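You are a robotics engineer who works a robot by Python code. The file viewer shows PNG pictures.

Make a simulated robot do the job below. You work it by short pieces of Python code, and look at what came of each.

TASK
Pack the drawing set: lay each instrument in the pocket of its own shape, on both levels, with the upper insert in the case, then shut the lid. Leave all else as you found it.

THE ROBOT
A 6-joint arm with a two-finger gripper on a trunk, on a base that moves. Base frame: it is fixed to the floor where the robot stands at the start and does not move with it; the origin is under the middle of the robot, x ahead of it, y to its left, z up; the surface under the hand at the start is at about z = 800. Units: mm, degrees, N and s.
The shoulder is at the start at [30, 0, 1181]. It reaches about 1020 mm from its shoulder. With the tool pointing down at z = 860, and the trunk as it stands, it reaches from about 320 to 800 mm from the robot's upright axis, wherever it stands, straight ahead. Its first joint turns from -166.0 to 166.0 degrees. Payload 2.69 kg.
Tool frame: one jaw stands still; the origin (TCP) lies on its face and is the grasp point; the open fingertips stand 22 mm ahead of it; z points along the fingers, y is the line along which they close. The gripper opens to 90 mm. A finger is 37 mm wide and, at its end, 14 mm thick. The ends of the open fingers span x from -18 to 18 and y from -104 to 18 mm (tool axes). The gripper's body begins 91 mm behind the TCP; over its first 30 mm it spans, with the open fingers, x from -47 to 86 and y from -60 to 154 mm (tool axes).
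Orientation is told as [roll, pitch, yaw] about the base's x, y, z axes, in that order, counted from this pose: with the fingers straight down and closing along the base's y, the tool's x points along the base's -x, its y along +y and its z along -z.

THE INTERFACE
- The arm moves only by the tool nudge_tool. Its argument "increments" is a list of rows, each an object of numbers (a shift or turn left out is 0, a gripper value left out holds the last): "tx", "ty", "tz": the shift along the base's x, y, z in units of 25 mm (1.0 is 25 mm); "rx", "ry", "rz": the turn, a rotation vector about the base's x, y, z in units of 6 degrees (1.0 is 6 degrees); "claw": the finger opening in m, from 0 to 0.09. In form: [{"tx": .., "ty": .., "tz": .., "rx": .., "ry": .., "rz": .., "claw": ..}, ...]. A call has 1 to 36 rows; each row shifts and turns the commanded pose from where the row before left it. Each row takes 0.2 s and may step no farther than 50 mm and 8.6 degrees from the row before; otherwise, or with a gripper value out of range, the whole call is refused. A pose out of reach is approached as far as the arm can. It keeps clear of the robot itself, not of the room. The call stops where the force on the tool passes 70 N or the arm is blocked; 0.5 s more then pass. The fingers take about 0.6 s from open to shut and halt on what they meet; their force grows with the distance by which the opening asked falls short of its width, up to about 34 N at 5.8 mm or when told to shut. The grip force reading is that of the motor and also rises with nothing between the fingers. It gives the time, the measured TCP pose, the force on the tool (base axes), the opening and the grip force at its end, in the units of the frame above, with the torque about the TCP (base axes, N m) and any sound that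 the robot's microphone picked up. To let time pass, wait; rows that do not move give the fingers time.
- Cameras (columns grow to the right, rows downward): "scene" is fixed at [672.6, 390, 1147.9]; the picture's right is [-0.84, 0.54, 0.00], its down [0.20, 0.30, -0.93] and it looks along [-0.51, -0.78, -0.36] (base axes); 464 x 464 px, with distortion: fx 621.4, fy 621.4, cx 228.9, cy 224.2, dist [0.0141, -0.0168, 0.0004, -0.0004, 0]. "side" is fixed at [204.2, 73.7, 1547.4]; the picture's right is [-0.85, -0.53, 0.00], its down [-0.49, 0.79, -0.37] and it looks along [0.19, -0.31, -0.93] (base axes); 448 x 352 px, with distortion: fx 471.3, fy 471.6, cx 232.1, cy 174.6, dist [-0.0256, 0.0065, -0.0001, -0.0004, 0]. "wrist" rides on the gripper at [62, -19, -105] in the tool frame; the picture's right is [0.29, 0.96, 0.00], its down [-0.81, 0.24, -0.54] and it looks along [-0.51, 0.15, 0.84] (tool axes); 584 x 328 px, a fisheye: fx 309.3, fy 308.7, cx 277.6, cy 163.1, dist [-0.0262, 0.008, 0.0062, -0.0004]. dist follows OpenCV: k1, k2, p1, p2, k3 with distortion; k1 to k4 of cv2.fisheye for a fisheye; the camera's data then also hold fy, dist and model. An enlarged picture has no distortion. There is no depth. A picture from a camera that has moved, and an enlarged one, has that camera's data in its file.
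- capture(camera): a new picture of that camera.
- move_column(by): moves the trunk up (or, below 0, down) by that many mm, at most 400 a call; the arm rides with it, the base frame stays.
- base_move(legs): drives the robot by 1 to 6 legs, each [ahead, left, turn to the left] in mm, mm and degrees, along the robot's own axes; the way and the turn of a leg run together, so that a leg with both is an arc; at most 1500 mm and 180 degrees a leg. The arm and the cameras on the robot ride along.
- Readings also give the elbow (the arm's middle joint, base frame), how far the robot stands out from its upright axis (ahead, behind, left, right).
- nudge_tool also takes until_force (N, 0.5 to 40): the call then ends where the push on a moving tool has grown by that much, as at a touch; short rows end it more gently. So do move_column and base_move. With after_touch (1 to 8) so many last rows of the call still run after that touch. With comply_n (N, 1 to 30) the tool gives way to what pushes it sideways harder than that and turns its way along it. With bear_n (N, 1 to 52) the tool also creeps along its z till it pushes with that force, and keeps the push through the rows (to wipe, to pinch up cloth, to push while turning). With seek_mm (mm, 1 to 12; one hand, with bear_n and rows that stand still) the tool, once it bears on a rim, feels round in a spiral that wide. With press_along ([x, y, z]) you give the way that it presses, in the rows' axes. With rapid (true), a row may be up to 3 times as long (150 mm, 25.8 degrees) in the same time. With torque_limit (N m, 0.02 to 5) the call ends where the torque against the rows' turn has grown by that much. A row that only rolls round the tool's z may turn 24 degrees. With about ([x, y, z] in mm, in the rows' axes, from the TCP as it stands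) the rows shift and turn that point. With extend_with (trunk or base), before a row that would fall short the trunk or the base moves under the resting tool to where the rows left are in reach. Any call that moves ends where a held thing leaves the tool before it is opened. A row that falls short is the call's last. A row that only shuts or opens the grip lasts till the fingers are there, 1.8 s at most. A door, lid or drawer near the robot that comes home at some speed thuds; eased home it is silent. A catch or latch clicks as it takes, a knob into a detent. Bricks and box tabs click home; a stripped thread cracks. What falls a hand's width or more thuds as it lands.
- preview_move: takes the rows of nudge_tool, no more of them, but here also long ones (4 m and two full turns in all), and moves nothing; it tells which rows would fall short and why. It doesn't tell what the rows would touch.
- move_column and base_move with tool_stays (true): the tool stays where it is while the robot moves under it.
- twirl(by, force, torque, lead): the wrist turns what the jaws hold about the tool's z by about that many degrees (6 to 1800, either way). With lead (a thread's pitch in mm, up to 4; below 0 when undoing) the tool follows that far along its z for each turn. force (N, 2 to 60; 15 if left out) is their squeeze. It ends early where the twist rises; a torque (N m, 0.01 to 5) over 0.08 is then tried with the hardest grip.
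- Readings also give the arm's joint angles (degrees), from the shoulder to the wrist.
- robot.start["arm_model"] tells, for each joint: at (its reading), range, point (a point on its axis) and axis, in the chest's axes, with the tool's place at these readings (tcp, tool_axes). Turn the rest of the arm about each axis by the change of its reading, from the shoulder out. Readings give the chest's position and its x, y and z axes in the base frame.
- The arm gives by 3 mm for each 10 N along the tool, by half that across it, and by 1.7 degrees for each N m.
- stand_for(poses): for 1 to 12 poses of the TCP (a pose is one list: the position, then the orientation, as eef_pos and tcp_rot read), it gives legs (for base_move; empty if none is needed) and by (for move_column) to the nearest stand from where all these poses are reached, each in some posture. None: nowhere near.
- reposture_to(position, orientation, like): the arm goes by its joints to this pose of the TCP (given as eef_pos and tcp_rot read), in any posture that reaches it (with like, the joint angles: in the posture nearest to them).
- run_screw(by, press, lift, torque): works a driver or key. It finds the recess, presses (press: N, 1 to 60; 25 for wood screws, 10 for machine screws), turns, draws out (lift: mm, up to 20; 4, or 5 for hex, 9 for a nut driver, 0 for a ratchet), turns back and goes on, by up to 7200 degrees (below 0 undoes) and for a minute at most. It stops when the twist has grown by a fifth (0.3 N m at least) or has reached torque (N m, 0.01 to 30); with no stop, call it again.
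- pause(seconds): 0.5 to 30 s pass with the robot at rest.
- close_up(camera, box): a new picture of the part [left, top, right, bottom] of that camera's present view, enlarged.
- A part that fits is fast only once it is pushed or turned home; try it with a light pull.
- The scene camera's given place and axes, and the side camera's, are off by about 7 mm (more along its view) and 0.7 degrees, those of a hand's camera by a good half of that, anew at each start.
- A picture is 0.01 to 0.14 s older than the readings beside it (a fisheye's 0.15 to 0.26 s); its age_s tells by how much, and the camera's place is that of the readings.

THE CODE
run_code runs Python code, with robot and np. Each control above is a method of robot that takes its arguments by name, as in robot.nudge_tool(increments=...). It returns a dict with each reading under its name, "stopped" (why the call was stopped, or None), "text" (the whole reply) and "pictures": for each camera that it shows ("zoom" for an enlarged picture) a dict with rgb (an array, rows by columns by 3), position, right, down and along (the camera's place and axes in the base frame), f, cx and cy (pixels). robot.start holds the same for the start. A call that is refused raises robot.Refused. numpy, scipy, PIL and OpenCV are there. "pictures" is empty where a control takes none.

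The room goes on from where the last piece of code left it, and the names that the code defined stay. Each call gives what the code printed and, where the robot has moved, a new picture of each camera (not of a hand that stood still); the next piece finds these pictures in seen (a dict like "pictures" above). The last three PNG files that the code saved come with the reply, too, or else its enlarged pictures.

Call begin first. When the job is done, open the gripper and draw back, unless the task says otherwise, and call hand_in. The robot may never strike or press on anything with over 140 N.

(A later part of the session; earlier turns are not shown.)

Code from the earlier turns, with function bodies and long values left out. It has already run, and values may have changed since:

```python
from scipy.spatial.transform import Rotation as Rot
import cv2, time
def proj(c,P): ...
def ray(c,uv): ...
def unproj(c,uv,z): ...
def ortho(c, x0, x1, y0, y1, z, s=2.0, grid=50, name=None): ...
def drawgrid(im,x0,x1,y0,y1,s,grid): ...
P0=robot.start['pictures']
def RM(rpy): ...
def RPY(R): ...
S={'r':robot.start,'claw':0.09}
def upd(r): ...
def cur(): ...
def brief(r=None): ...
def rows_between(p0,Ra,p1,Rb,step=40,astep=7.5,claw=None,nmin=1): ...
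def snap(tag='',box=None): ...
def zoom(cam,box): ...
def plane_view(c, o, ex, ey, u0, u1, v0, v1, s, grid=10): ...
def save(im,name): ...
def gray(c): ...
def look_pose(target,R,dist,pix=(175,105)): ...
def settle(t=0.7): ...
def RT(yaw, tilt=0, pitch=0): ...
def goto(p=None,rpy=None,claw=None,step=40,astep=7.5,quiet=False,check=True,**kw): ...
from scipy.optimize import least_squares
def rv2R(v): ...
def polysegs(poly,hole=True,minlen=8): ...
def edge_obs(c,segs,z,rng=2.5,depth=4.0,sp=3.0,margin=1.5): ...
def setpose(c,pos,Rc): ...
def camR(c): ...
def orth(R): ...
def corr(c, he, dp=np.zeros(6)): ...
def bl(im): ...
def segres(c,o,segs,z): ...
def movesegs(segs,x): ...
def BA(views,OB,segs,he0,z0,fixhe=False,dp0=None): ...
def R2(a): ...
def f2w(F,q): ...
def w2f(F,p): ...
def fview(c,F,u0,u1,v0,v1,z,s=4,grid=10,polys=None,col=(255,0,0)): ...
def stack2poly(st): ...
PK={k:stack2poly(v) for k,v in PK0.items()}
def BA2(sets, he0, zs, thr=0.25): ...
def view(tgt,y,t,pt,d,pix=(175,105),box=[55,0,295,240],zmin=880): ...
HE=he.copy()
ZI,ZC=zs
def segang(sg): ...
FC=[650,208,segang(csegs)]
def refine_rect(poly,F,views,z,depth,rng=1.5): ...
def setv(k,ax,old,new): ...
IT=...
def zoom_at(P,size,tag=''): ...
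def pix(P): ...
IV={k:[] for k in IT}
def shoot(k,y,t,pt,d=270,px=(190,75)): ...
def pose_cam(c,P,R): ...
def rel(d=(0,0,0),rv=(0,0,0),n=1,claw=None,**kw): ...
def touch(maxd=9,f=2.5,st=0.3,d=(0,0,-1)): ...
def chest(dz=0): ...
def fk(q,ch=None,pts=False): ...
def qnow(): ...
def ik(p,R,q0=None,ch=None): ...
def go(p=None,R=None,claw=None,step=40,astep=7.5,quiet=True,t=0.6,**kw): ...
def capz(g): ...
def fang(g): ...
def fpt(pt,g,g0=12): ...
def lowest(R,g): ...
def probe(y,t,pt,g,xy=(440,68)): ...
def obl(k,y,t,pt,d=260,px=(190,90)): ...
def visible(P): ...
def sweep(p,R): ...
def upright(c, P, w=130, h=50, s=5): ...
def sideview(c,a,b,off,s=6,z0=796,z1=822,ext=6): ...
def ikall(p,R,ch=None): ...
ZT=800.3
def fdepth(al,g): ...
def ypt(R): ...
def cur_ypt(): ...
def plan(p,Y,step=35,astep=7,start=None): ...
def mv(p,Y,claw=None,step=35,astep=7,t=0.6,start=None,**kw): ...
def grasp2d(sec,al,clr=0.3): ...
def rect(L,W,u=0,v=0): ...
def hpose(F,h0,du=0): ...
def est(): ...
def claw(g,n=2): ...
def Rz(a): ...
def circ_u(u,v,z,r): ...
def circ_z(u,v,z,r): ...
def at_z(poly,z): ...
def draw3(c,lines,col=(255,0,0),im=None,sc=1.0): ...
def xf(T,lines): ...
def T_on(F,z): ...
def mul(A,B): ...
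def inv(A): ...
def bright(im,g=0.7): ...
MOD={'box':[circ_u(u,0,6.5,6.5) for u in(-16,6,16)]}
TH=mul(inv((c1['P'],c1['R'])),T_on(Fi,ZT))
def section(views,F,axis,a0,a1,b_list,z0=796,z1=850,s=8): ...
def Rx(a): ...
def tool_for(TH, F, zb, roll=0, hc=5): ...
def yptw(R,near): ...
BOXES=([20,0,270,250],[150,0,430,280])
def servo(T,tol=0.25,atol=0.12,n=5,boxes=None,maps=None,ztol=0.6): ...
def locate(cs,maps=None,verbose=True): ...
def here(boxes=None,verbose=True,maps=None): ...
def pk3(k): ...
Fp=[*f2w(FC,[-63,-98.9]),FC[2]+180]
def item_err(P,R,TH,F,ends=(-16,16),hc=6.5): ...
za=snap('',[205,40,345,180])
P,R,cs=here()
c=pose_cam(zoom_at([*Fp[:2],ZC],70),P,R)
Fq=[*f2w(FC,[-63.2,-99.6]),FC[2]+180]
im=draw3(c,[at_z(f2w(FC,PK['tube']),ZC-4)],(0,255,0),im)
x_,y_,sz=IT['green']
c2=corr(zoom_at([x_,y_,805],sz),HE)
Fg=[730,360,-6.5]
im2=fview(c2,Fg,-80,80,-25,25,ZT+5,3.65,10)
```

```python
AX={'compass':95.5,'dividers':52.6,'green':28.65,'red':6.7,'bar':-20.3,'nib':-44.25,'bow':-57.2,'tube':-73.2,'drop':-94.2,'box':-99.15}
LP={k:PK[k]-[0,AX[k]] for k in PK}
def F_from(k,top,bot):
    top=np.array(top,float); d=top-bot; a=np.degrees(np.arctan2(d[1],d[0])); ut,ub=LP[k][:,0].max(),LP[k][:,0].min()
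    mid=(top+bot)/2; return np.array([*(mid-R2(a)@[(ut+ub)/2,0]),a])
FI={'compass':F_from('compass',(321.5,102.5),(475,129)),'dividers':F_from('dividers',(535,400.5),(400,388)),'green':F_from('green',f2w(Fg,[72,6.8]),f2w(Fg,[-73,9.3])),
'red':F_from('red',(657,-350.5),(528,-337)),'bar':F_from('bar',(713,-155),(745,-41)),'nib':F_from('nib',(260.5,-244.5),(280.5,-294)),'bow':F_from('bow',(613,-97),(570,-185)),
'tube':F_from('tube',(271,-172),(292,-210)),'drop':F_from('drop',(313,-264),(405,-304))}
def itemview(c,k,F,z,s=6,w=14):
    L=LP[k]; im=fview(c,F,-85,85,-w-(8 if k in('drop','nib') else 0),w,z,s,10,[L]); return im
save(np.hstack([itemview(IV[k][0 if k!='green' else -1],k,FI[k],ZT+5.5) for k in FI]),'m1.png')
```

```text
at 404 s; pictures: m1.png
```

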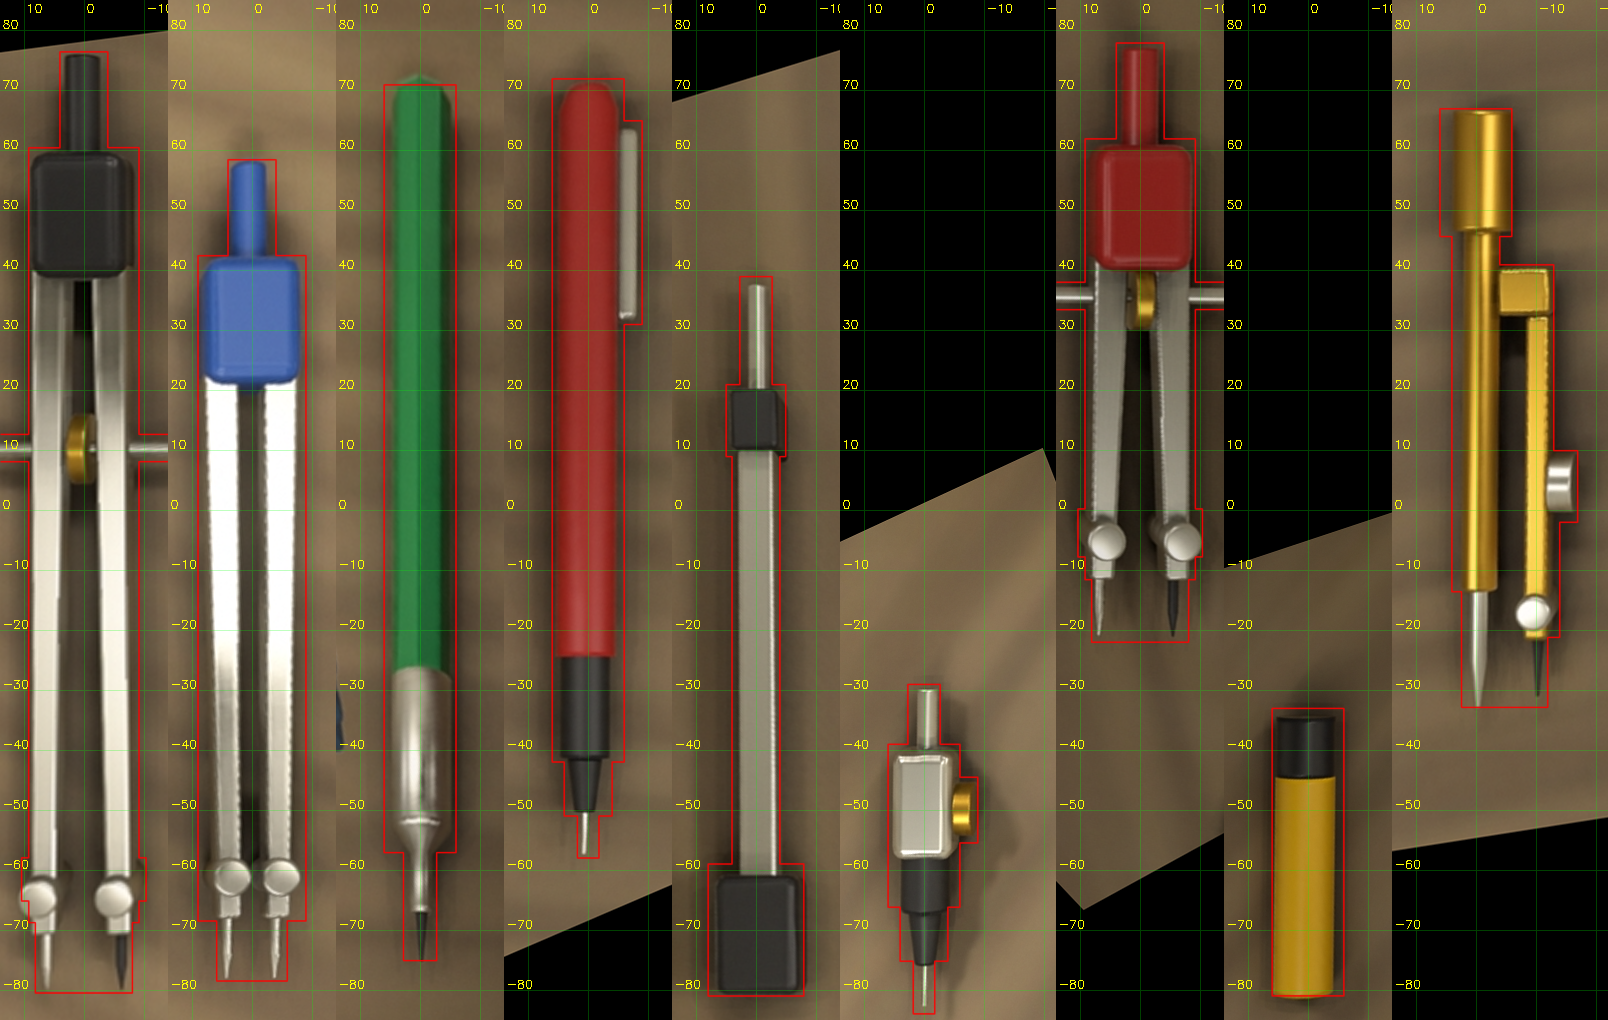

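```python
def nudgeF(F,du=0,dv=0,da=0): return np.array([*f2w(F,[du,dv]),F[2]+da])
FI['compass']=nudgeF(FI['compass'],0,0.4); FI['compass'][2]+=360
def seg3(*p): return np.array(p,float)
def boxm(u0,u1,v0,v1,z): return at_z([[u0,v0],[u1,v0],[u1,v1],[u0,v1]],z)
MOD['compass']=[boxm(39.3,59.3,-8.1,8.1,11),seg3([39,8.1,8.5],[-61,7.6,8.5]),seg3([39,-8.1,8.5],[-61,-7.6,8.5]),seg3([39,2.2,8.5],[-61,4.3,8.5]),seg3([39,-2.2,8.5],[-61,-4.3,8.5]),
  circ_z(-63.7,6.2,11,3),circ_z(-63.7,-6.2,11,3),seg3([10.3,-23,5.5],[10.3,23,5.5]),seg3([-70,6.2,5.5],[-79.5,6.2,5.5]),seg3([-70,-6.2,5.5],[-79.5,-6.2,5.5]),seg3([59.3,0,5.5],[75.4,0,5.5])]
GB=[170,0,370,200]
def hover(F,ug,vg,sec,al,side=0,g0=None,off=0.8,hz=20,zs=None):
    G=grasp2d(sec,al); Fg=np.array([*f2w(F,[ug,vg]),F[2]+side]); xy=f2w(Fg,[0,-G['h0']+off])
    g0=g0 or G['g']+3.5
    mv([*xy,zs or max(880,min(cur()[0][2],930))],[Fg[2],al],claw=g0/1000); mv([*xy,ZT+G['H']+hz],[Fg[2],al])
    S['pick']=dict(G=G,Fg=Fg,xy=xy,al=al,g0=g0); print({k:round(float(v),1) for k,v in G.items()},'g0',round(g0,1))
def down(zt=ZT):
    K=S['pick']; H0=max(fdepth(K['al'],S['r']['finger_gap']))
    mv([*K['xy'],zt+H0+3.5],[K['Fg'][2],K['al']],step=6,start=est(),until_force=5)
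    r=touch(8,f=2.2); st=r['stopped']; settle(); P,R=est(); print('touch',bool(st),'H',round(P[2]-zt,1),'expected',round(H0,1),'xy err',np.round(P[:2]-K['xy'],1),'F',S['r']['ft_force'])
    return P[2]-zt
def shut(gc,press=1.5):
    r=upd(robot.nudge_tool(increments=[{'tz':-press/25},{},{},{'claw':gc/1000},{},{},{}])); brief(); settle(); 
def show(c,k,TH,g=0.7):
    c=dict(c); c['rgb']=bright(c['rgb'],g); return draw3(c,xf(mul((c['P'],c['R']),TH),MOD[k]))
def TH_from(c,F,ug,vg,h0,side,H=None):
    P,R=c['P'].copy(),c['R']
    if H is not None: P[2]=ZT+H
    Ft=np.array([*P[:2],ypt(R)[0]]); g=w2f(Ft,f2w(F,[ug,vg])); Fg=np.array([*f2w(Ft,[g[0],h0]),Ft[2]-side]); Fi=nudgeF(Fg,-ug,-vg)
    return mul(inv((P,R)),T_on(Fi,ZT))
mv([520,200,930],[20,10])
mv([430,130,900],[120,20])
hover(FI['compass'],-14,0,('b',15.8,2.5,8.5),20)
c0=corr(snap('',GB),HE)
down(); shut(11.5,1.8)
c1=corr(snap('',GB),HE); print(c1['P'][2]-ZT)
r=rel((0,0,10),n=4); print(r['stopped']); settle(); brief(); c2=corr(snap('',GB),HE)
TH=TH_from(c1,FI['compass'],-14,0,S['pick']['G']['h0'],0)
c0['rgb']=bright(c0['rgb'])
save(np.hstack([draw3(c0,xf(T_on(FI['compass'],ZT),MOD['compass'])),show(c1,'compass',TH),show(c2,'compass',TH)]),'m1.png')
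```

```text
{'g': 14.6, 'H': 21.0, 'h0': -3.4, 'beta': 0.0, 'cz': 7.7, 'cf': 0.3, 'cm': 0.3} g0 18.1
touch True H 23.1 expected 22.7 xy err [2.9 0.3] F [-1.9, 0.4, 1.4]
t 421.5 pos [414.2, 115.0, 823.4] rot [19.7, -0.1, -170.5] F [-0.5, -0.3, 3.5] T [-0.01, -0.02, 0.01] gap 13.6 gf 12.3 stop None
22.905910706991563
None
t 424.1 pos [413.8, 114.7, 831.0] rot [19.7, -0.3, -170.5] F [0.9, -0.2, -0.6] T [-0.02, -0.02, -0.01] gap 13.6 gf 12.7 stop None
at 424 s; pictures: scene, wrist, side, m1.png
```

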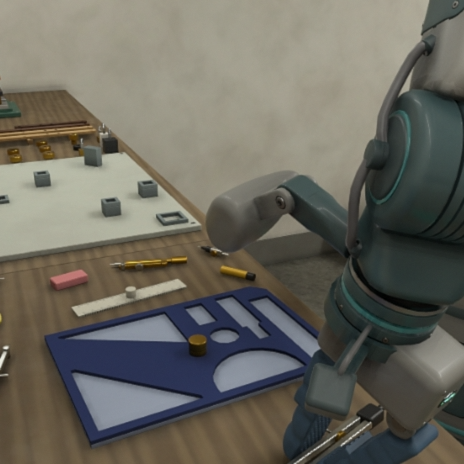

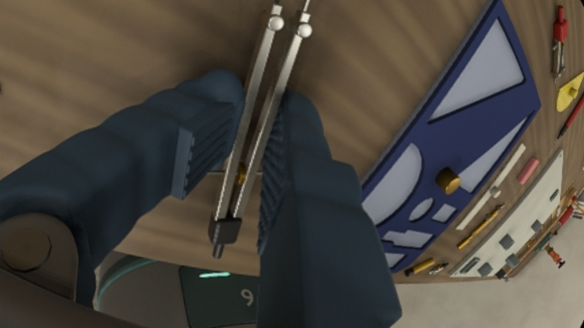

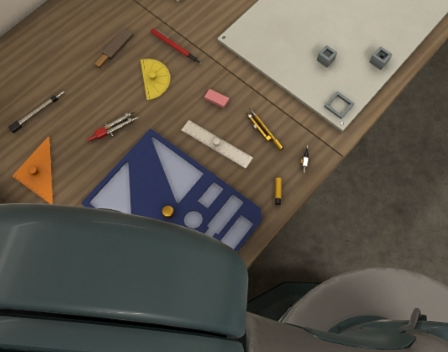

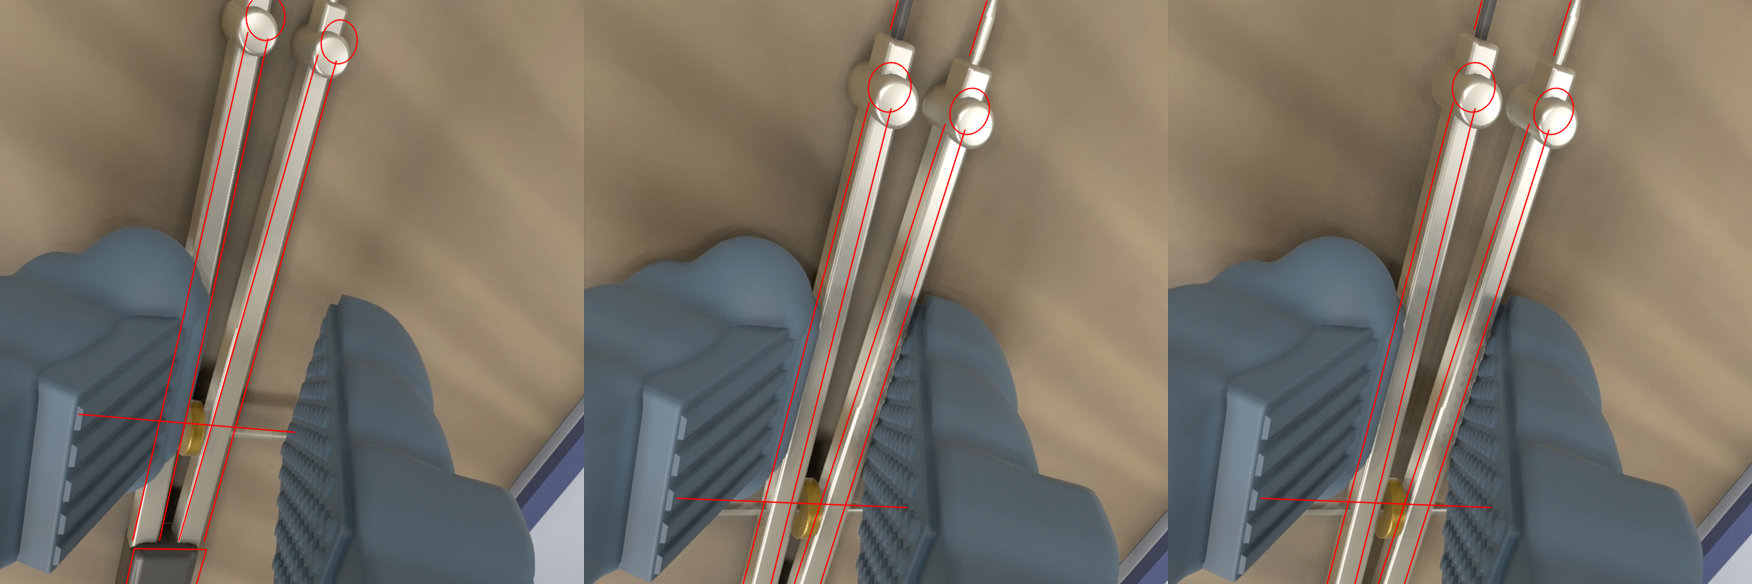

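```python
def strip(c,F,parts,s=10,w=12):
    ims=[]
    for u0,u1,z in parts:
        im=fview(c,F,u0,u1,-w,w,ZT+z,s,5); cv2.putText(im,f'z{z}',(im.shape[1]-50,im.shape[0]-5),0,.5,(255,255,255),1); ims.append(im)
    H=max(i.shape[0] for i in ims); return np.hstack([np.pad(i,((0,H-i.shape[0]),(0,4),(0,0))) for i in ims])
c=IV['compass'][0]
save(strip(c,FI['compass'],[(-85,-55,5.5),(-85,-55,8.5),(-85,-55,11),(-5,25,5.5),(50,80,5.5),(35,65,11)]),'m1.png')
def tick(im,st=50):
    im=np.ascontiguousarray(im); ov=im.copy()
    for x in range(0,im.shape[1],st): cv2.line(ov,(x,0),(x,im.shape[0]),(0,255,255),1)
    for y in range(0,im.shape[0],st): cv2.line(ov,(0,y),(im.shape[1],y),(0,255,255),1)
    return cv2.addWeighted(ov,.12,im,.88,0)
ca=corr(snap('',[230,0,330,100]),HE); cb=corr(snap('',[180,150,290,260]),HE)
save(np.hstack([show(ca,'compass',TH),show(cb,'compass',TH)]),'m2.png')
```

```text
at 424 s; pictures: m1.png, m2.png
```

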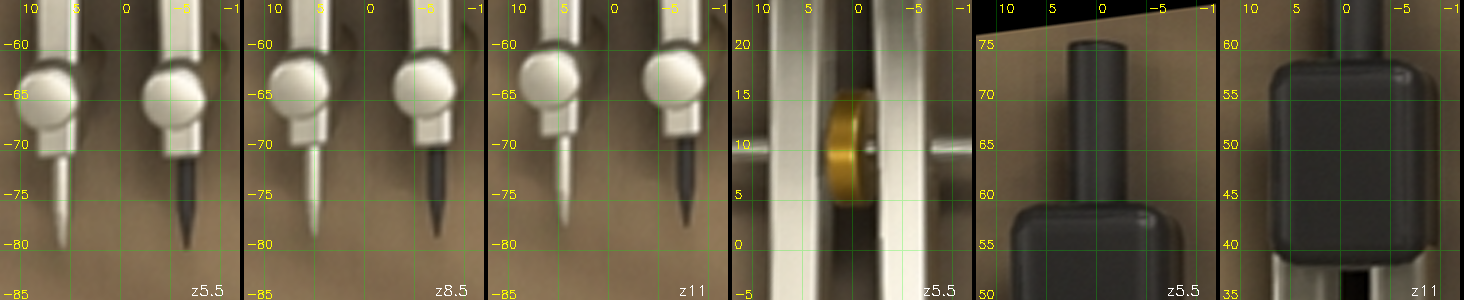

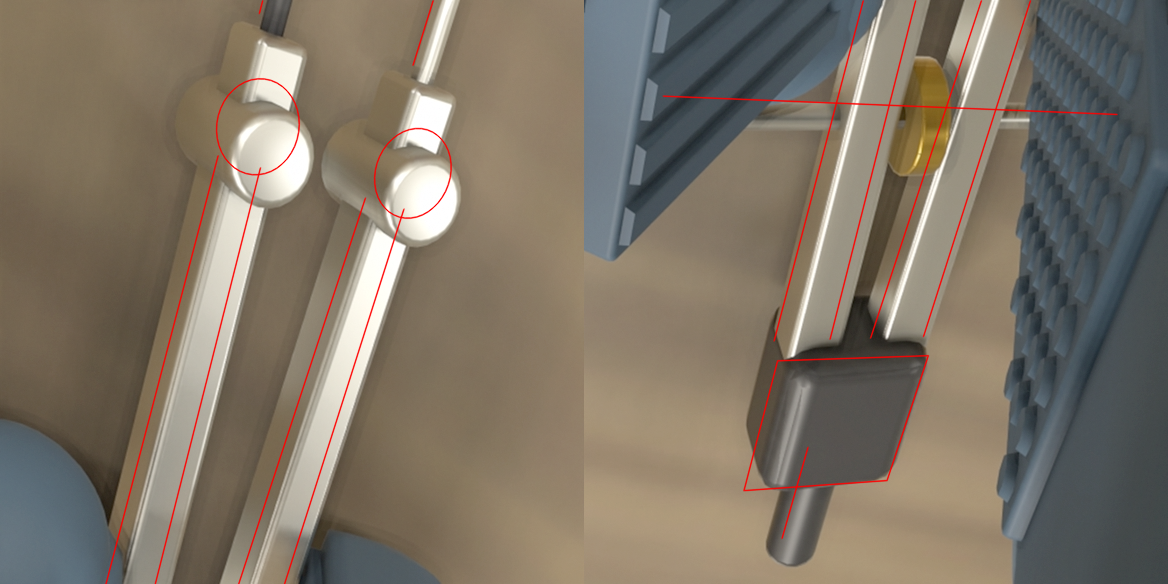

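```python
def fitTH(TH,pts,lines=(),ug=0,hc=5.5,ps=(1.5,1.0,0.7,6,1.5,2),sp=0.2):
    c0=np.array([ug,0,hc])
    def mk(x): Rr=rv2R(x[3:]); return mul(TH,(c0-Rr@c0+x[:3],Rr))
    def f(x):
        T=mk(x); r=[]
        for c,uv,X in pts:
            Tw=mul((c['P'],c['R']),T); W=Tw[1]@np.array(X,float)+Tw[0]; s=np.linalg.norm(W-c['position'])/c['f']
            r+=list((proj(c,W)-uv)*s/sp)
        for c,uv,A,B in lines:
            Tw=mul((c['P'],c['R']),T); W=np.array([A,B],float)@Tw[1].T+Tw[0]; s=np.linalg.norm(W.mean(0)-c['position'])/c['f']
            a,b=proj(c,W); e=(b-a)/np.linalg.norm(b-a); d=np.array(uv)-a; r.append((e[0]*d[1]-e[1]*d[0])*s/sp)
        return np.r_[r,x/np.array(ps)]
    s=least_squares(f,np.zeros(6)); print('fit',np.round(s.x,2),'sd',np.round(np.sqrt(np.diag(np.linalg.inv(s.jac.T@s.jac))),2),'res',np.round(s.fun[:-6]*sp,2))
    return mk(s.x)
MOD['compass'][5]=circ_z(-63,6.2,11,3.1); MOD['compass'][6]=circ_z(-63,-6.2,11,3.1)
TH0=TH
TH=fitTH(TH0,[(ca,(266,157),(-63,-6.2,10.8)),(ca,(422,197),(-63,6.2,10.8)),(ca,(283,38),(-69.4,-6.1,8.5)),(ca,(435,89),(-69.4,6.1,8.5)),(cb,(206,566),(75.7,0,8.5)),(cb,(241,485),(58.8,0,10.6))],
 [(cb,(206,124),(10.2,-20,5.5),(10.2,0,5.5)),(cb,(431,120),(10.2,0,5.5),(10.2,20,5.5))],ug=-14)
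save(np.hstack([show(ca,'compass',TH),show(cb,'compass',TH)]),'m2.png')
Fp=np.array([*f2w(FC,[0,AX['compass']]),FC[2]])
T=tool_for(TH,Fp,ZC+6,0,5.5); print(T[0],ypt(T[1]),fdepth(ypt(T[1])[1],13.6))
```

```text
fit [ 0.16 -0.3   2.54 -4.    1.19  0.51] sd [0.11 0.19 0.35 0.89 0.24 0.12] res [ 0.05 -0.2  -0.15 -0.11 -0.01  0.4   0.05  0.14  0.16 -0.04 -0.15  0.27
  0.32  0.31]
[648.87583582 307.73574357 838.22869297] [-10.1607974   23.72013263   1.30508918] (np.float64(20.14146860315368), np.float64(21.581027881120797))
at 424 s; pictures: m2.png
```

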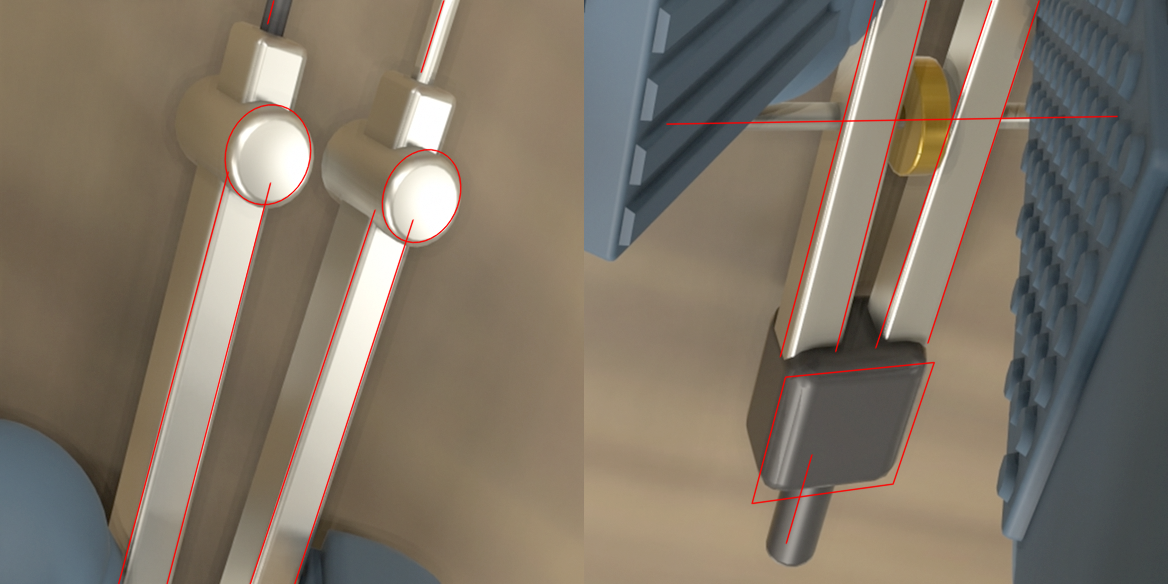

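```python
for T_ in (TH0,TH):
    print(np.round([T_[1]@p+T_[0] for p in np.array([[-32,7.8,8.5],[4,7.9,8.5],[-32,-7.8,8.5],[4,-7.9,8.5],[-14,-7.9,2.5]])],2).tolist())
print(capz(13.6))
print(TH0[0],c1['P'],c1['tcp'],c0['P'])
cc=zoom('scene',[290,385,370,464]); 
sc_=P0['scene']
cd=corr(snap('',[215,60,315,160]),HE)
save(np.hstack([cv2.resize(cc['rgb'],(584,584)),show(cd,'compass',TH)]),'m2.png')
```

```text
[[14.74, -0.67, 15.03], [-21.26, -0.6, 15.14], [14.74, -15.35, 9.77], [-21.26, -15.48, 9.81], [-3.25, -17.49, 15.42]]
[[14.58, -0.11, 12.71], [-21.41, -0.03, 13.64], [14.43, -14.4, 6.44], [-21.56, -14.49, 7.29], [-3.43, -16.9, 12.33]]
(-20.6, np.float64(5.9124039507182005))
[-17.24545747 -10.90187129  20.4674987 ] [413.84630233 114.77641835 823.20591071] [414.2 115.  823.4] [408.47655438 112.61860165 843.26771932]
at 424 s; pictures: m2.png
```

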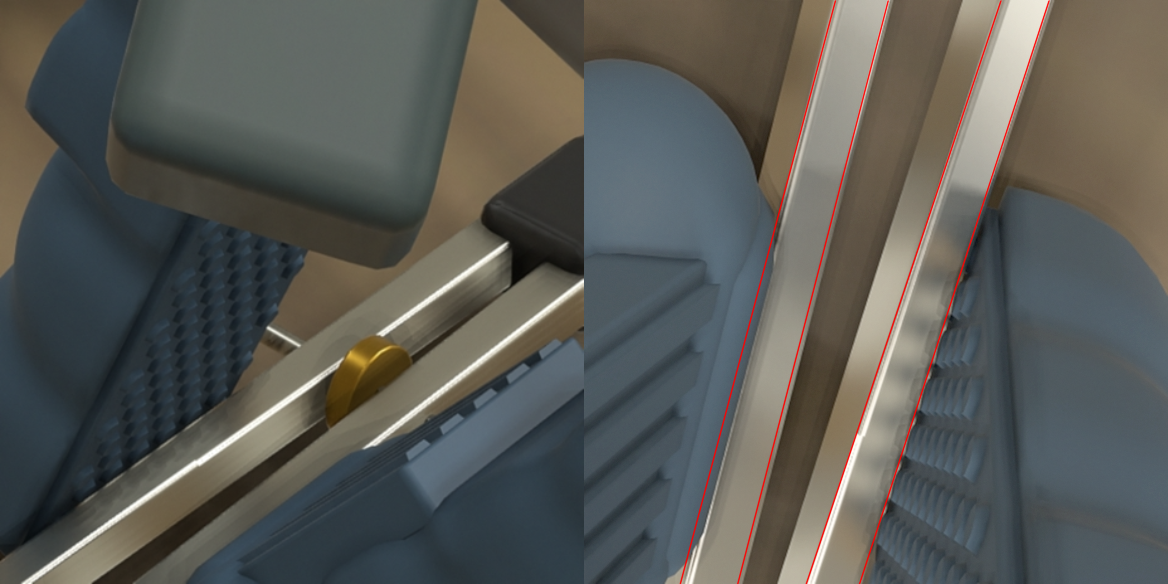

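```python
def held():
    r=S['r']; ok=r['grasp_force']>3
    if not ok: raise RuntimeError(f"grip lost: gap {r['finger_gap']} force {r['grasp_force']}")
def ierr(P,R,TH,F,ends,hc): 
    e=item_err(P,R,TH,F,ends,hc); e[:,2]-=S.get('zref',ZC); return e
def servo(TH,F,zb,ends,roll=0,hc=5.5,tol=0.3,n=6,boxes=None,maps=None,ztol=0.7,gain=0.8,chk=True):
    T=tool_for(TH,F,zb,roll,hc); mid=np.array([np.mean(ends),0,hc])
    for i in range(n+1):
        if chk: held()
        P,R,cs=here(boxes or BOXES,verbose=False,maps=maps)
        e=item_err(P,R,TH,F,ends,hc); e[:,2]-=zb
        rv=Rot.from_matrix(T[1]@R.T).as_rotvec(degrees=True)
        print('  err',np.round(e,2).tolist(),'rv',np.round(rv,2),S.get('nloc'))
        if (np.abs(e[:,:2]).max()<tol and abs(e[:,2].mean())<ztol and np.abs(rv[:2]).max()<0.6) or i==n: break
        if np.abs(rv[:2]).max()<0.45: rv[:2]=0
        if abs(e[0,1]-e[1,1])<tol*0.9: rv[2]=0
        Tn=mul((P,R),TH); m=Tn[1]@mid+Tn[0]; mt=np.array([*f2w(F,mid[:2]),zb+hc])
        d=(mt-m)*(gain if np.linalg.norm(mt-m)<1.5 else 1)-np.cross(np.radians(rv),m-P)
        rel(d,rv,n=max(1,int(np.linalg.norm(d)/2)+1),until_force=6); settle(0.7)
    return P,R,cs
def carry(TH,F,roll,hc,yawnear,zb,via=None,zt=885):
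    T=tool_for(TH,F,zb,roll,hc); Y=yptw(T[1],yawnear); Y0=cur_ypt()
    mv([*cur()[0][:2],zt],Y0,step=15); held()
    if via is not None: mv([*via,zt],Y,step=25,astep=6); held()
    mv([*T[0][:2],zt],Y,step=25,astep=6); held()
    mv(T[0]+[0,0,14],Y,step=12); held()
    P,R,cs=here(verbose=False); mv(T[0],Y,start=(P,R),step=5,until_force=5); held(); brief()
carry(TH,Fp,-2,5.5,-10,ZC+5,via=(540,230))
P,R,cs=servo(TH,Fp,ZC+5,(-79,75),-2)
ca2=pose_cam(snap('',[230,0,330,100]),P,R); cb2=pose_cam(snap('',[180,150,290,260]),P,R)
save(np.hstack([draw3(c,[pk3('compass')],(0,255,0),show(c,'compass',TH)) for c in (ca2,cb2)]),'m2.png')
```

```text
t 439.7 pos [650.4, 308.6, 837.9] rot [21.8, -1.1, -9.8] F [-0.8, 0.8, 0.3] T [0.01, 0.0, -0.03] gap 13.6 gf 12.0 stop None
  err [[0.21, -0.03, 0.67], [0.21, 0.7, 0.25]] rv [-0.07 -0.15 -0.27] (247, 0.09)
  err [[0.26, -0.05, 0.68], [0.26, 0.68, 0.25]] rv [-0.07 -0.15 -0.27] (247, 0.09)
  err [[-0.36, 1.04, 0.02], [-0.37, 0.42, -0.57]] rv [-0.02 -0.22  0.23] (230, 0.07)
  err [[0.47, -0.13, 0.24], [0.47, -0.75, -0.31]] rv [-0.01 -0.2   0.23] (239, 0.08)
  err [[0.17, -0.11, 0.14], [0.17, 0.64, 0.54]] rv [ 0.35  0.09 -0.28] (241, 0.08)
  err [[-0.5, 0.17, -0.28], [-0.5, -0.43, 0.01]] rv [0.37 0.05 0.22] (238, 0.07)
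  err [[-0.1, 0.29, -0.06], [-0.1, -0.32, 0.23]] rv [0.36 0.05 0.23] (224, 0.07)
at 447 s; pictures: scene, wrist, side, m2.png
```

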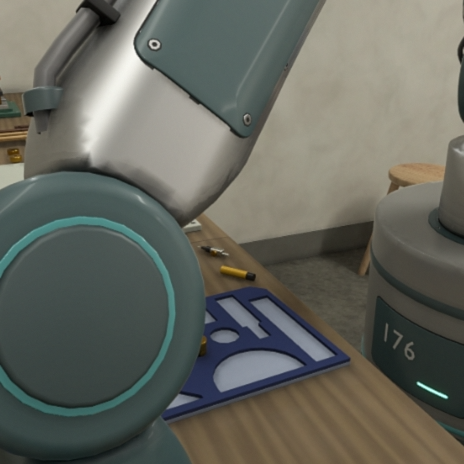

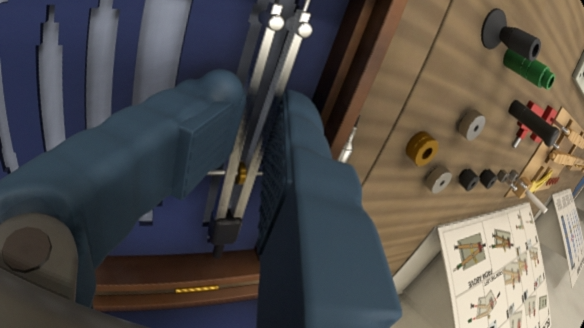

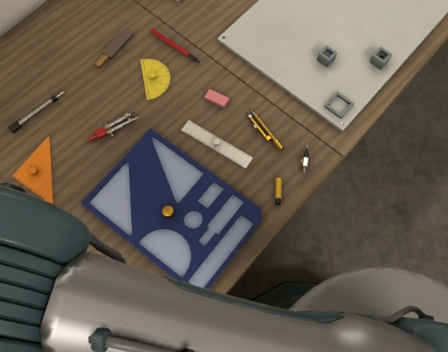

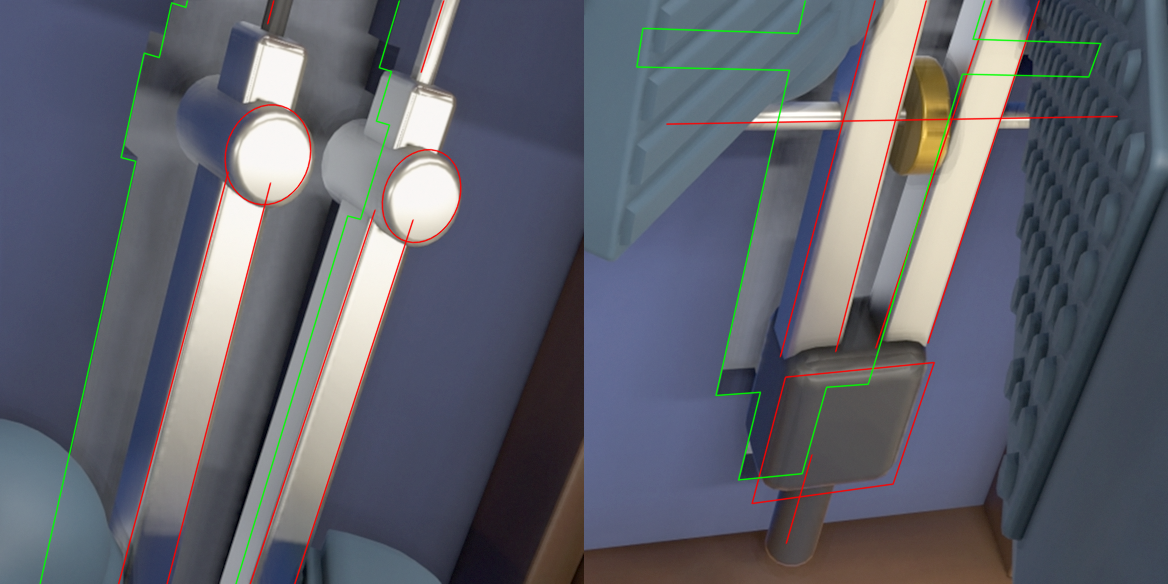

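```python
r=rel((0,0,-4.3),n=9,until_force=2.5); print(r['stopped']); settle(); brief()
P,R,cs=servo(TH,Fp,ZC+0.6,(-79,75),-2,tol=0.45,n=4)
def release(g,up=0.0):
    r=upd(robot.nudge_tool(increments=[{'claw':g/1000,'tz':up/25},{},{}])); brief(); settle()
release(17)
ca3=pose_cam(snap('',[170,0,400,260]),*here(verbose=False)[:2])
save(draw3(dict(ca3,rgb=bright(ca3['rgb'])),[pk3('compass')],(0,255,0),sc=1.3),'m2.png')
```

```text
stopped in row 9: the force on the tool changed by as much as was asked; the commanded pose now lies on the row's line, as far along as the tool got
t 450.2 pos [648.7, 308.5, 834.5] rot [21.4, -1.2, -9.8] F [0.5, 0.1, -0.5] T [0.0, 0.02, -0.08] gap 13.6 gf 11.9 stop None
  err [[0.45, 0.14, 2.3], [0.45, 0.58, 2.06]] rv [ 0.37 -0.15 -0.16] (239, 0.06)
  err [[0.36, -0.63, 1.03], [0.36, -0.09, 0.56]] rv [ 0.47 -0.26 -0.2 ] (218, 0.08)
  err [[0.94, -0.23, 1.08], [0.94, -1.07, 0.56]] rv [ 0.12 -0.22  0.31] (209, 0.09)
  err [[0.53, -0.61, 1.04], [0.53, -0.07, 1.05]] rv [ 0.   0.  -0.2] (222, 0.08)
  err [[0.48, -0.64, 0.96], [0.48, -0.08, 1.11]] rv [ 0.02  0.05 -0.21] (221, 0.07)
t 456.6 pos [651.2, 308.3, 834.1] rot [21.5, -1.0, -9.9] F [-1.0, 0.8, 4.1] T [-0.09, 0.11, -0.07] gap 16.1 gf 0.1 stop None
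at 457 s; pictures: scene, wrist, side, m2.png
```

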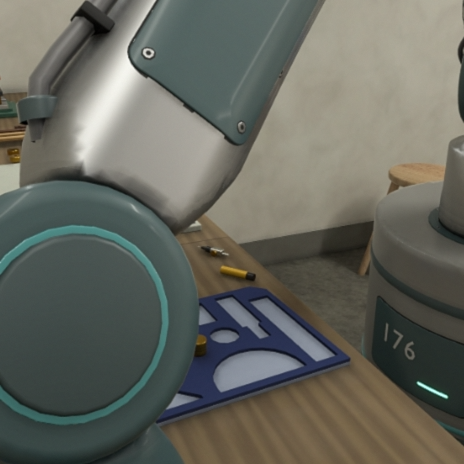

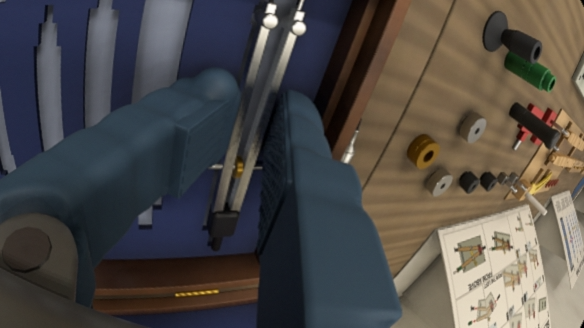

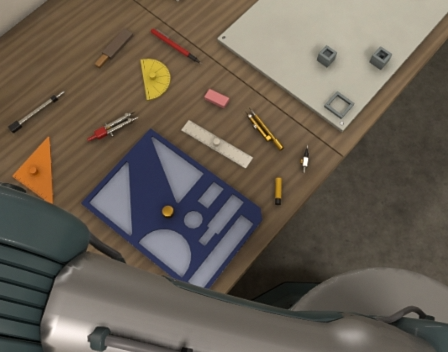

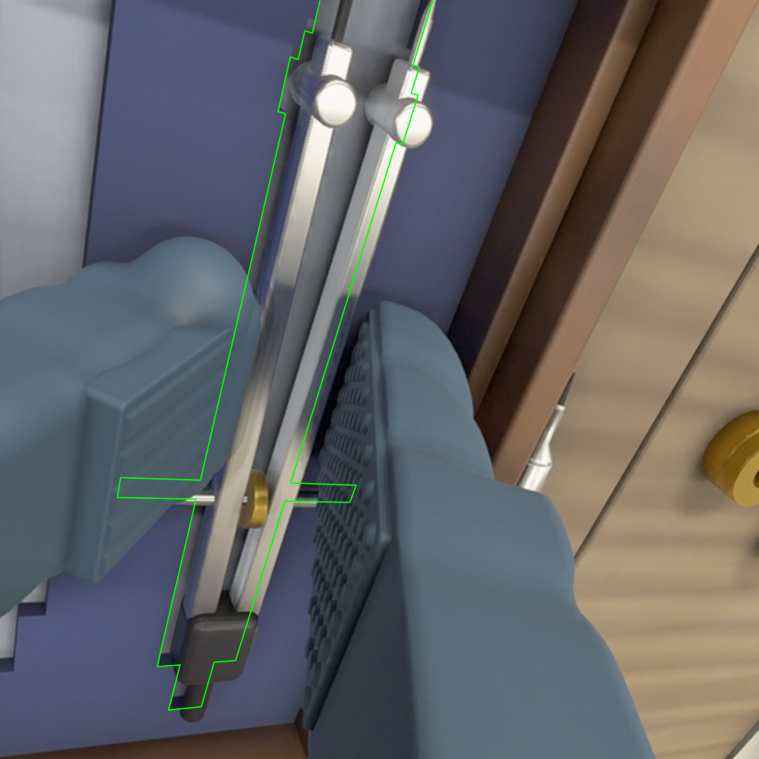

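```python
def check(k,zf,F=None,tgt=None,Y=(-10,0,-5),d=235,half=90,w=26,pixx=(185,95),polys=None,maps=None,g=0.06):
    F=np.array([*f2w(FC,[0,AX[k]]),FC[2]]) if F is None else F
    um=(LP[k][:,0].max()+LP[k][:,0].min())/2; half=(LP[k][:,0].max()-LP[k][:,0].min())/2+8
    tgt=[*f2w(F,[um,0]),zf]; p=look_pose(tgt,RT(*Y),d,pixx); mv(p,Y,claw=g)
    P,R,cs=here(verbose=False,maps=maps); c=pose_cam(zoom_at(tgt,2*half+10),P,R); c['rgb']=bright(c['rgb'],.8)
    return c,fview(c,F,um-half,um+half,-w,w,zf,min(9,900/2/half),10,[LP[k]],(0,255,0))
rel((0,0,6),n=3); rel((0,0,40),n=2); settle()
c,im=check('compass',ZC)
pts=[(c,None,None)]
im2=draw3(c,xf(T_on(Fp,ZC-3),MOD['compass']),sc=im.shape[0]/584)
save(np.hstack([im,im2[:im.shape[0]]]),'m2.png')
```

```text
at 462 s; pictures: scene, wrist, side, m2.png
```

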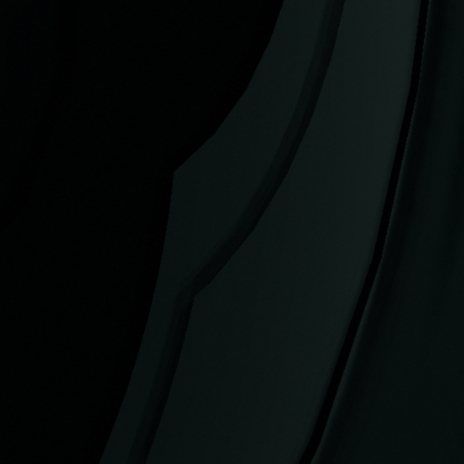

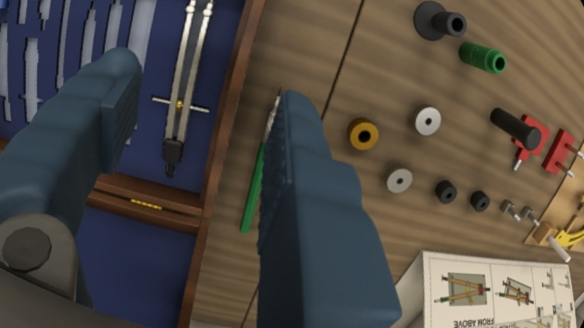

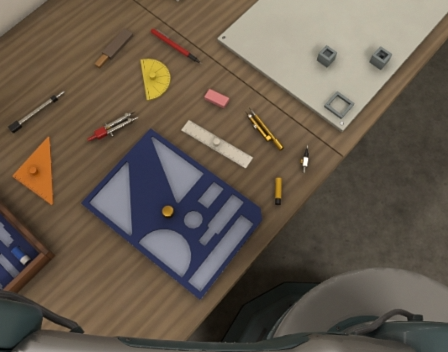

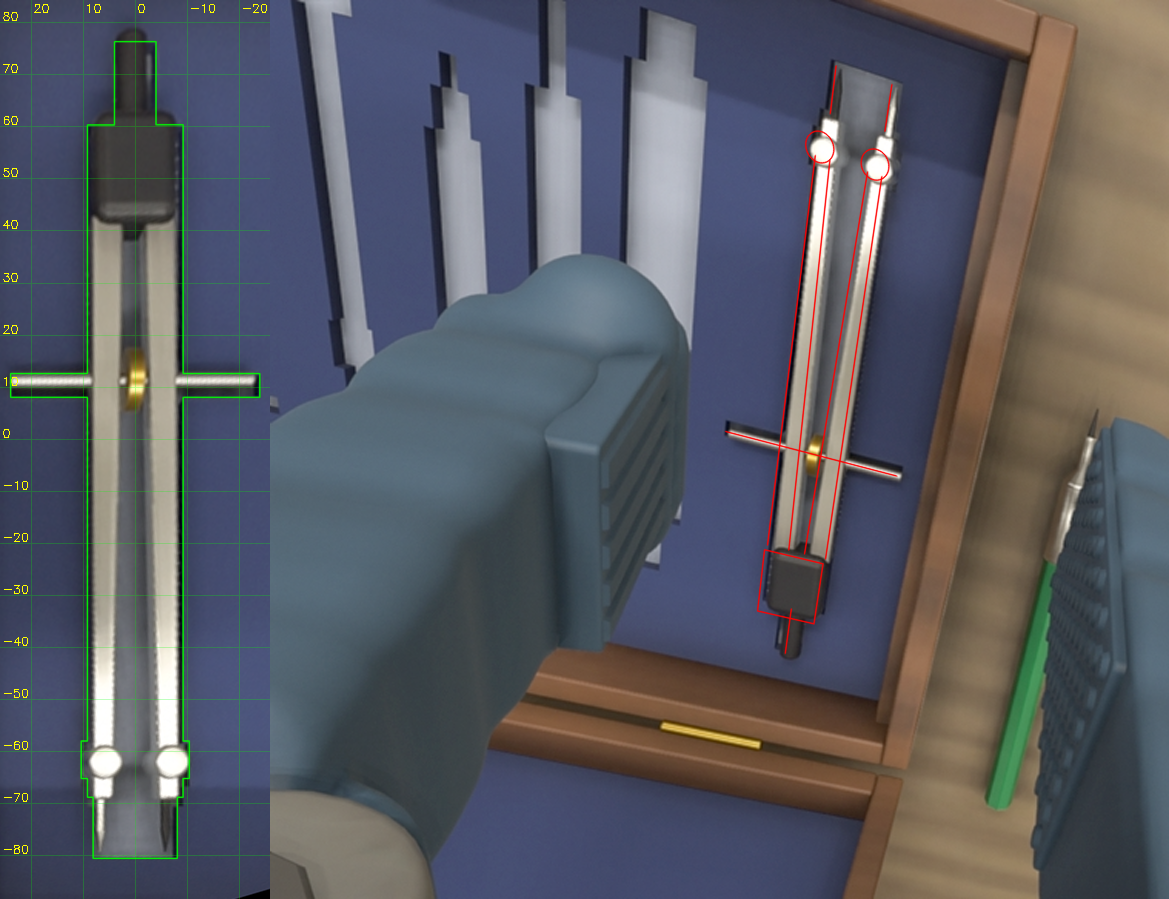

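```python
FI['dividers']=nudgeF(FI['dividers'],0,0.3)
save(strip(IV['dividers'][0],FI['dividers'],[(-83,-53,6.2),(-83,-53,9.2),(-83,-53,12),(5,35,9.2),(35,65,6.2),(18,48,12)]),'m1.png')
MOD['dividers']=[boxm(21.5,41.4,-8,8,12),seg3([21,7.4,9.2],[-58,6.5,9.2]),seg3([21,-7.4,9.2],[-58,-6.5,9.2]),
  circ_z(-60,4.1,12,3),circ_z(-60,-4.1,12,3),seg3([-67,4,6.2],[-77.5,4,6.2]),seg3([-67,-4,6.2],[-77.5,-4,6.2]),seg3([41.4,0,6.2],[57.4,0,6.2])]
def grab(k,F,ug,vg,sec,al,side=0,gc=None,press=1.8,g0=None,lift=10,off=0.8,zs=None):
    hover(F,ug,vg,sec,al,side,g0=g0,off=off,zs=zs); K=S['pick']
    down(); shut(gc if gc is not None else K['G']['g']-3,press)
    c1=corr(snap('',GB),HE); print('H at grip',round(c1['P'][2]-ZT,1))
    r=rel((0,0,lift),n=4); print(r['stopped']); settle(); brief()
    return TH_from(c1,F,ug,vg,K['G']['h0'],side),c1
TH,c1=grab('dividers',FI['dividers'],-5,0,('b',14.4,3.2,9.2),21)
ca=corr(snap('',[230,0,330,100]),HE); cb=corr(snap('',[180,130,300,250]),HE)
save(np.hstack([show(ca,'dividers',TH),show(cb,'dividers',TH)]),'m2.png')
```

```text
{'g': 13.3, 'H': 20.8, 'h0': -2.7, 'beta': 0.0, 'cz': 8.1, 'cf': 0.3, 'cm': 0.7} g0 16.8
touch True H 23.1 expected 22.0 xy err [-0.5  0.8] F [0.5, -0.6, 0.4]
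t 473.7 pos [471.3, 399.6, 822.1] rot [21.0, -0.1, 5.6] F [-1.6, -0.3, 4.2] T [0.03, -0.04, 0.03] gap 12.3 gf 11.5 stop None
H at grip 22.4
None
t 476.2 pos [471.9, 397.8, 832.1] rot [20.9, 0.2, 5.6] F [-0.7, -0.4, -0.3] T [-0.01, 0.0, -0.03] gap 12.3 gf 11.4 stop None
at 476 s; pictures: scene, wrist, side, m1.png, m2.png
```

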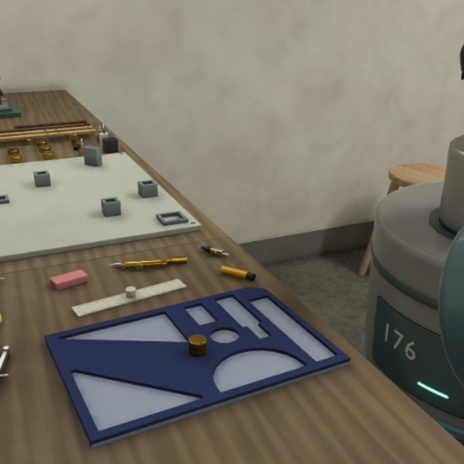

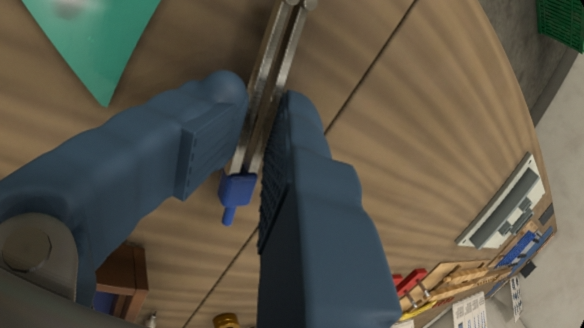

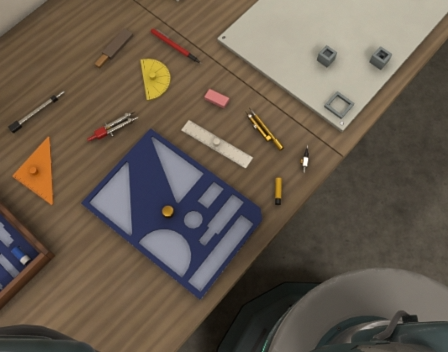

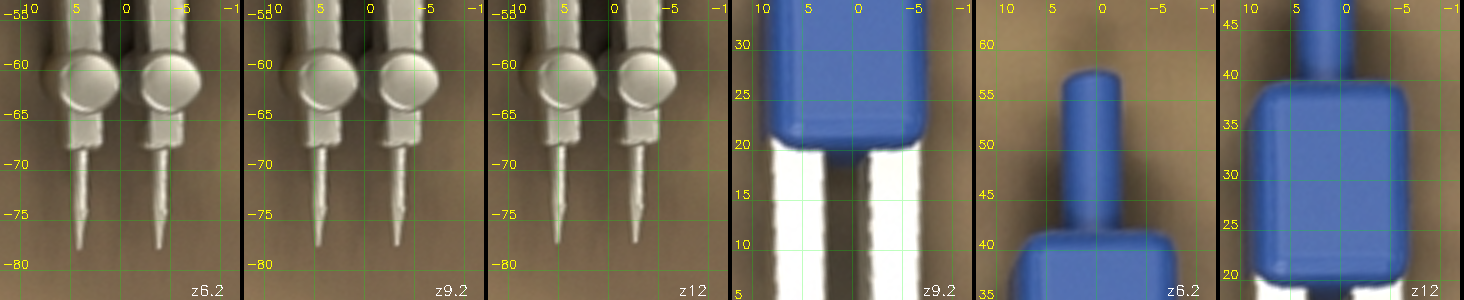

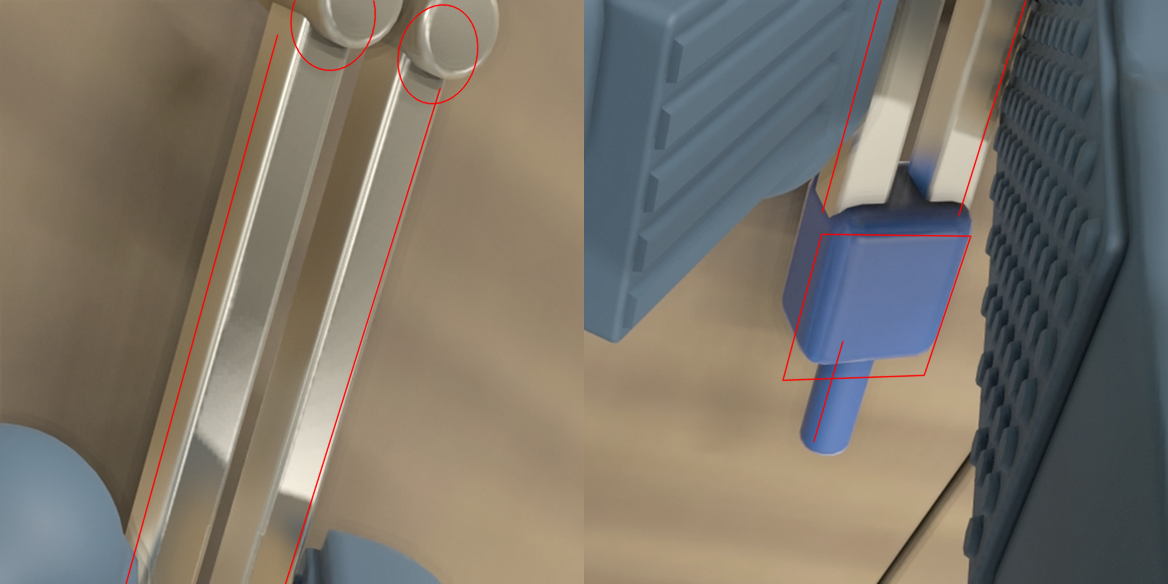

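```python
MOD['dividers'][3]=circ_z(-60.7,4.05,11.7,3); MOD['dividers'][4]=circ_z(-60.7,-4.05,11.7,3)
LL=((20,-7.3,9.2),(-58,-6.0,9.2)); LR=((20,7.3,9.2),(-58,6.0,9.2)); MOD['dividers'][1]=seg3(*LL); MOD['dividers'][2]=seg3(*LR)
TH0=TH
TH=fitTH(TH0,[(ca,(462,32),(-60.7,4.05,11.7)),(ca,(362,2),(-60.7,-4.05,11.7)),(cb,(242,454),(57.6,0,9.2)),(cb,(288,356),(40.6,0,11.6))],
 [(ca,(303,25),*LL),(ca,(165,530),*LL),(ca,(447,85),*LR),(ca,(314,500),*LR),(cb,(257,205),*LL),(cb,(384,200),*LR)],ug=-5,hc=6.2)
print(np.round([TH[1]@p+TH[0] for p in np.array([[-23,6.6,9.2],[13,7.2,9.2],[-23,-6.6,9.2],[13,-7.2,9.2]])],2).tolist(),capz(12.3))
save(np.hstack([show(ca,'dividers',TH),show(cb,'dividers',TH)]),'m2.png')
Fp=np.array([*f2w(FC,[0,AX['dividers']]),FC[2]])
T=tool_for(TH,Fp,ZC+6,0,6.2); print(T[0],ypt(T[1]),fdepth(ypt(T[1])[1],12.3))
```

```text
fit [-0.96  0.85 -0.15 -6.45  0.35  0.05] sd [0.12 0.28 0.5  1.19 0.48 0.27] res [-0.25  0.07  0.04 -0.2   0.41 -0.25 -0.29  0.41 -0.48  0.22  0.14 -0.14
  0.2   0.06]
[[18.05, -0.32, 14.8], [-17.95, 0.13, 15.35], [18.03, -12.04, 8.72], [-17.97, -12.65, 8.71]] (-19.3, np.float64(5.48639243078722))
[653.7868768  260.74806449 840.3459187 ] [-9.67897901 27.43925523  0.44419341] (np.float64(19.52499733264334), np.float64(22.592131870364938))
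at 476 s; pictures: m2.png
```

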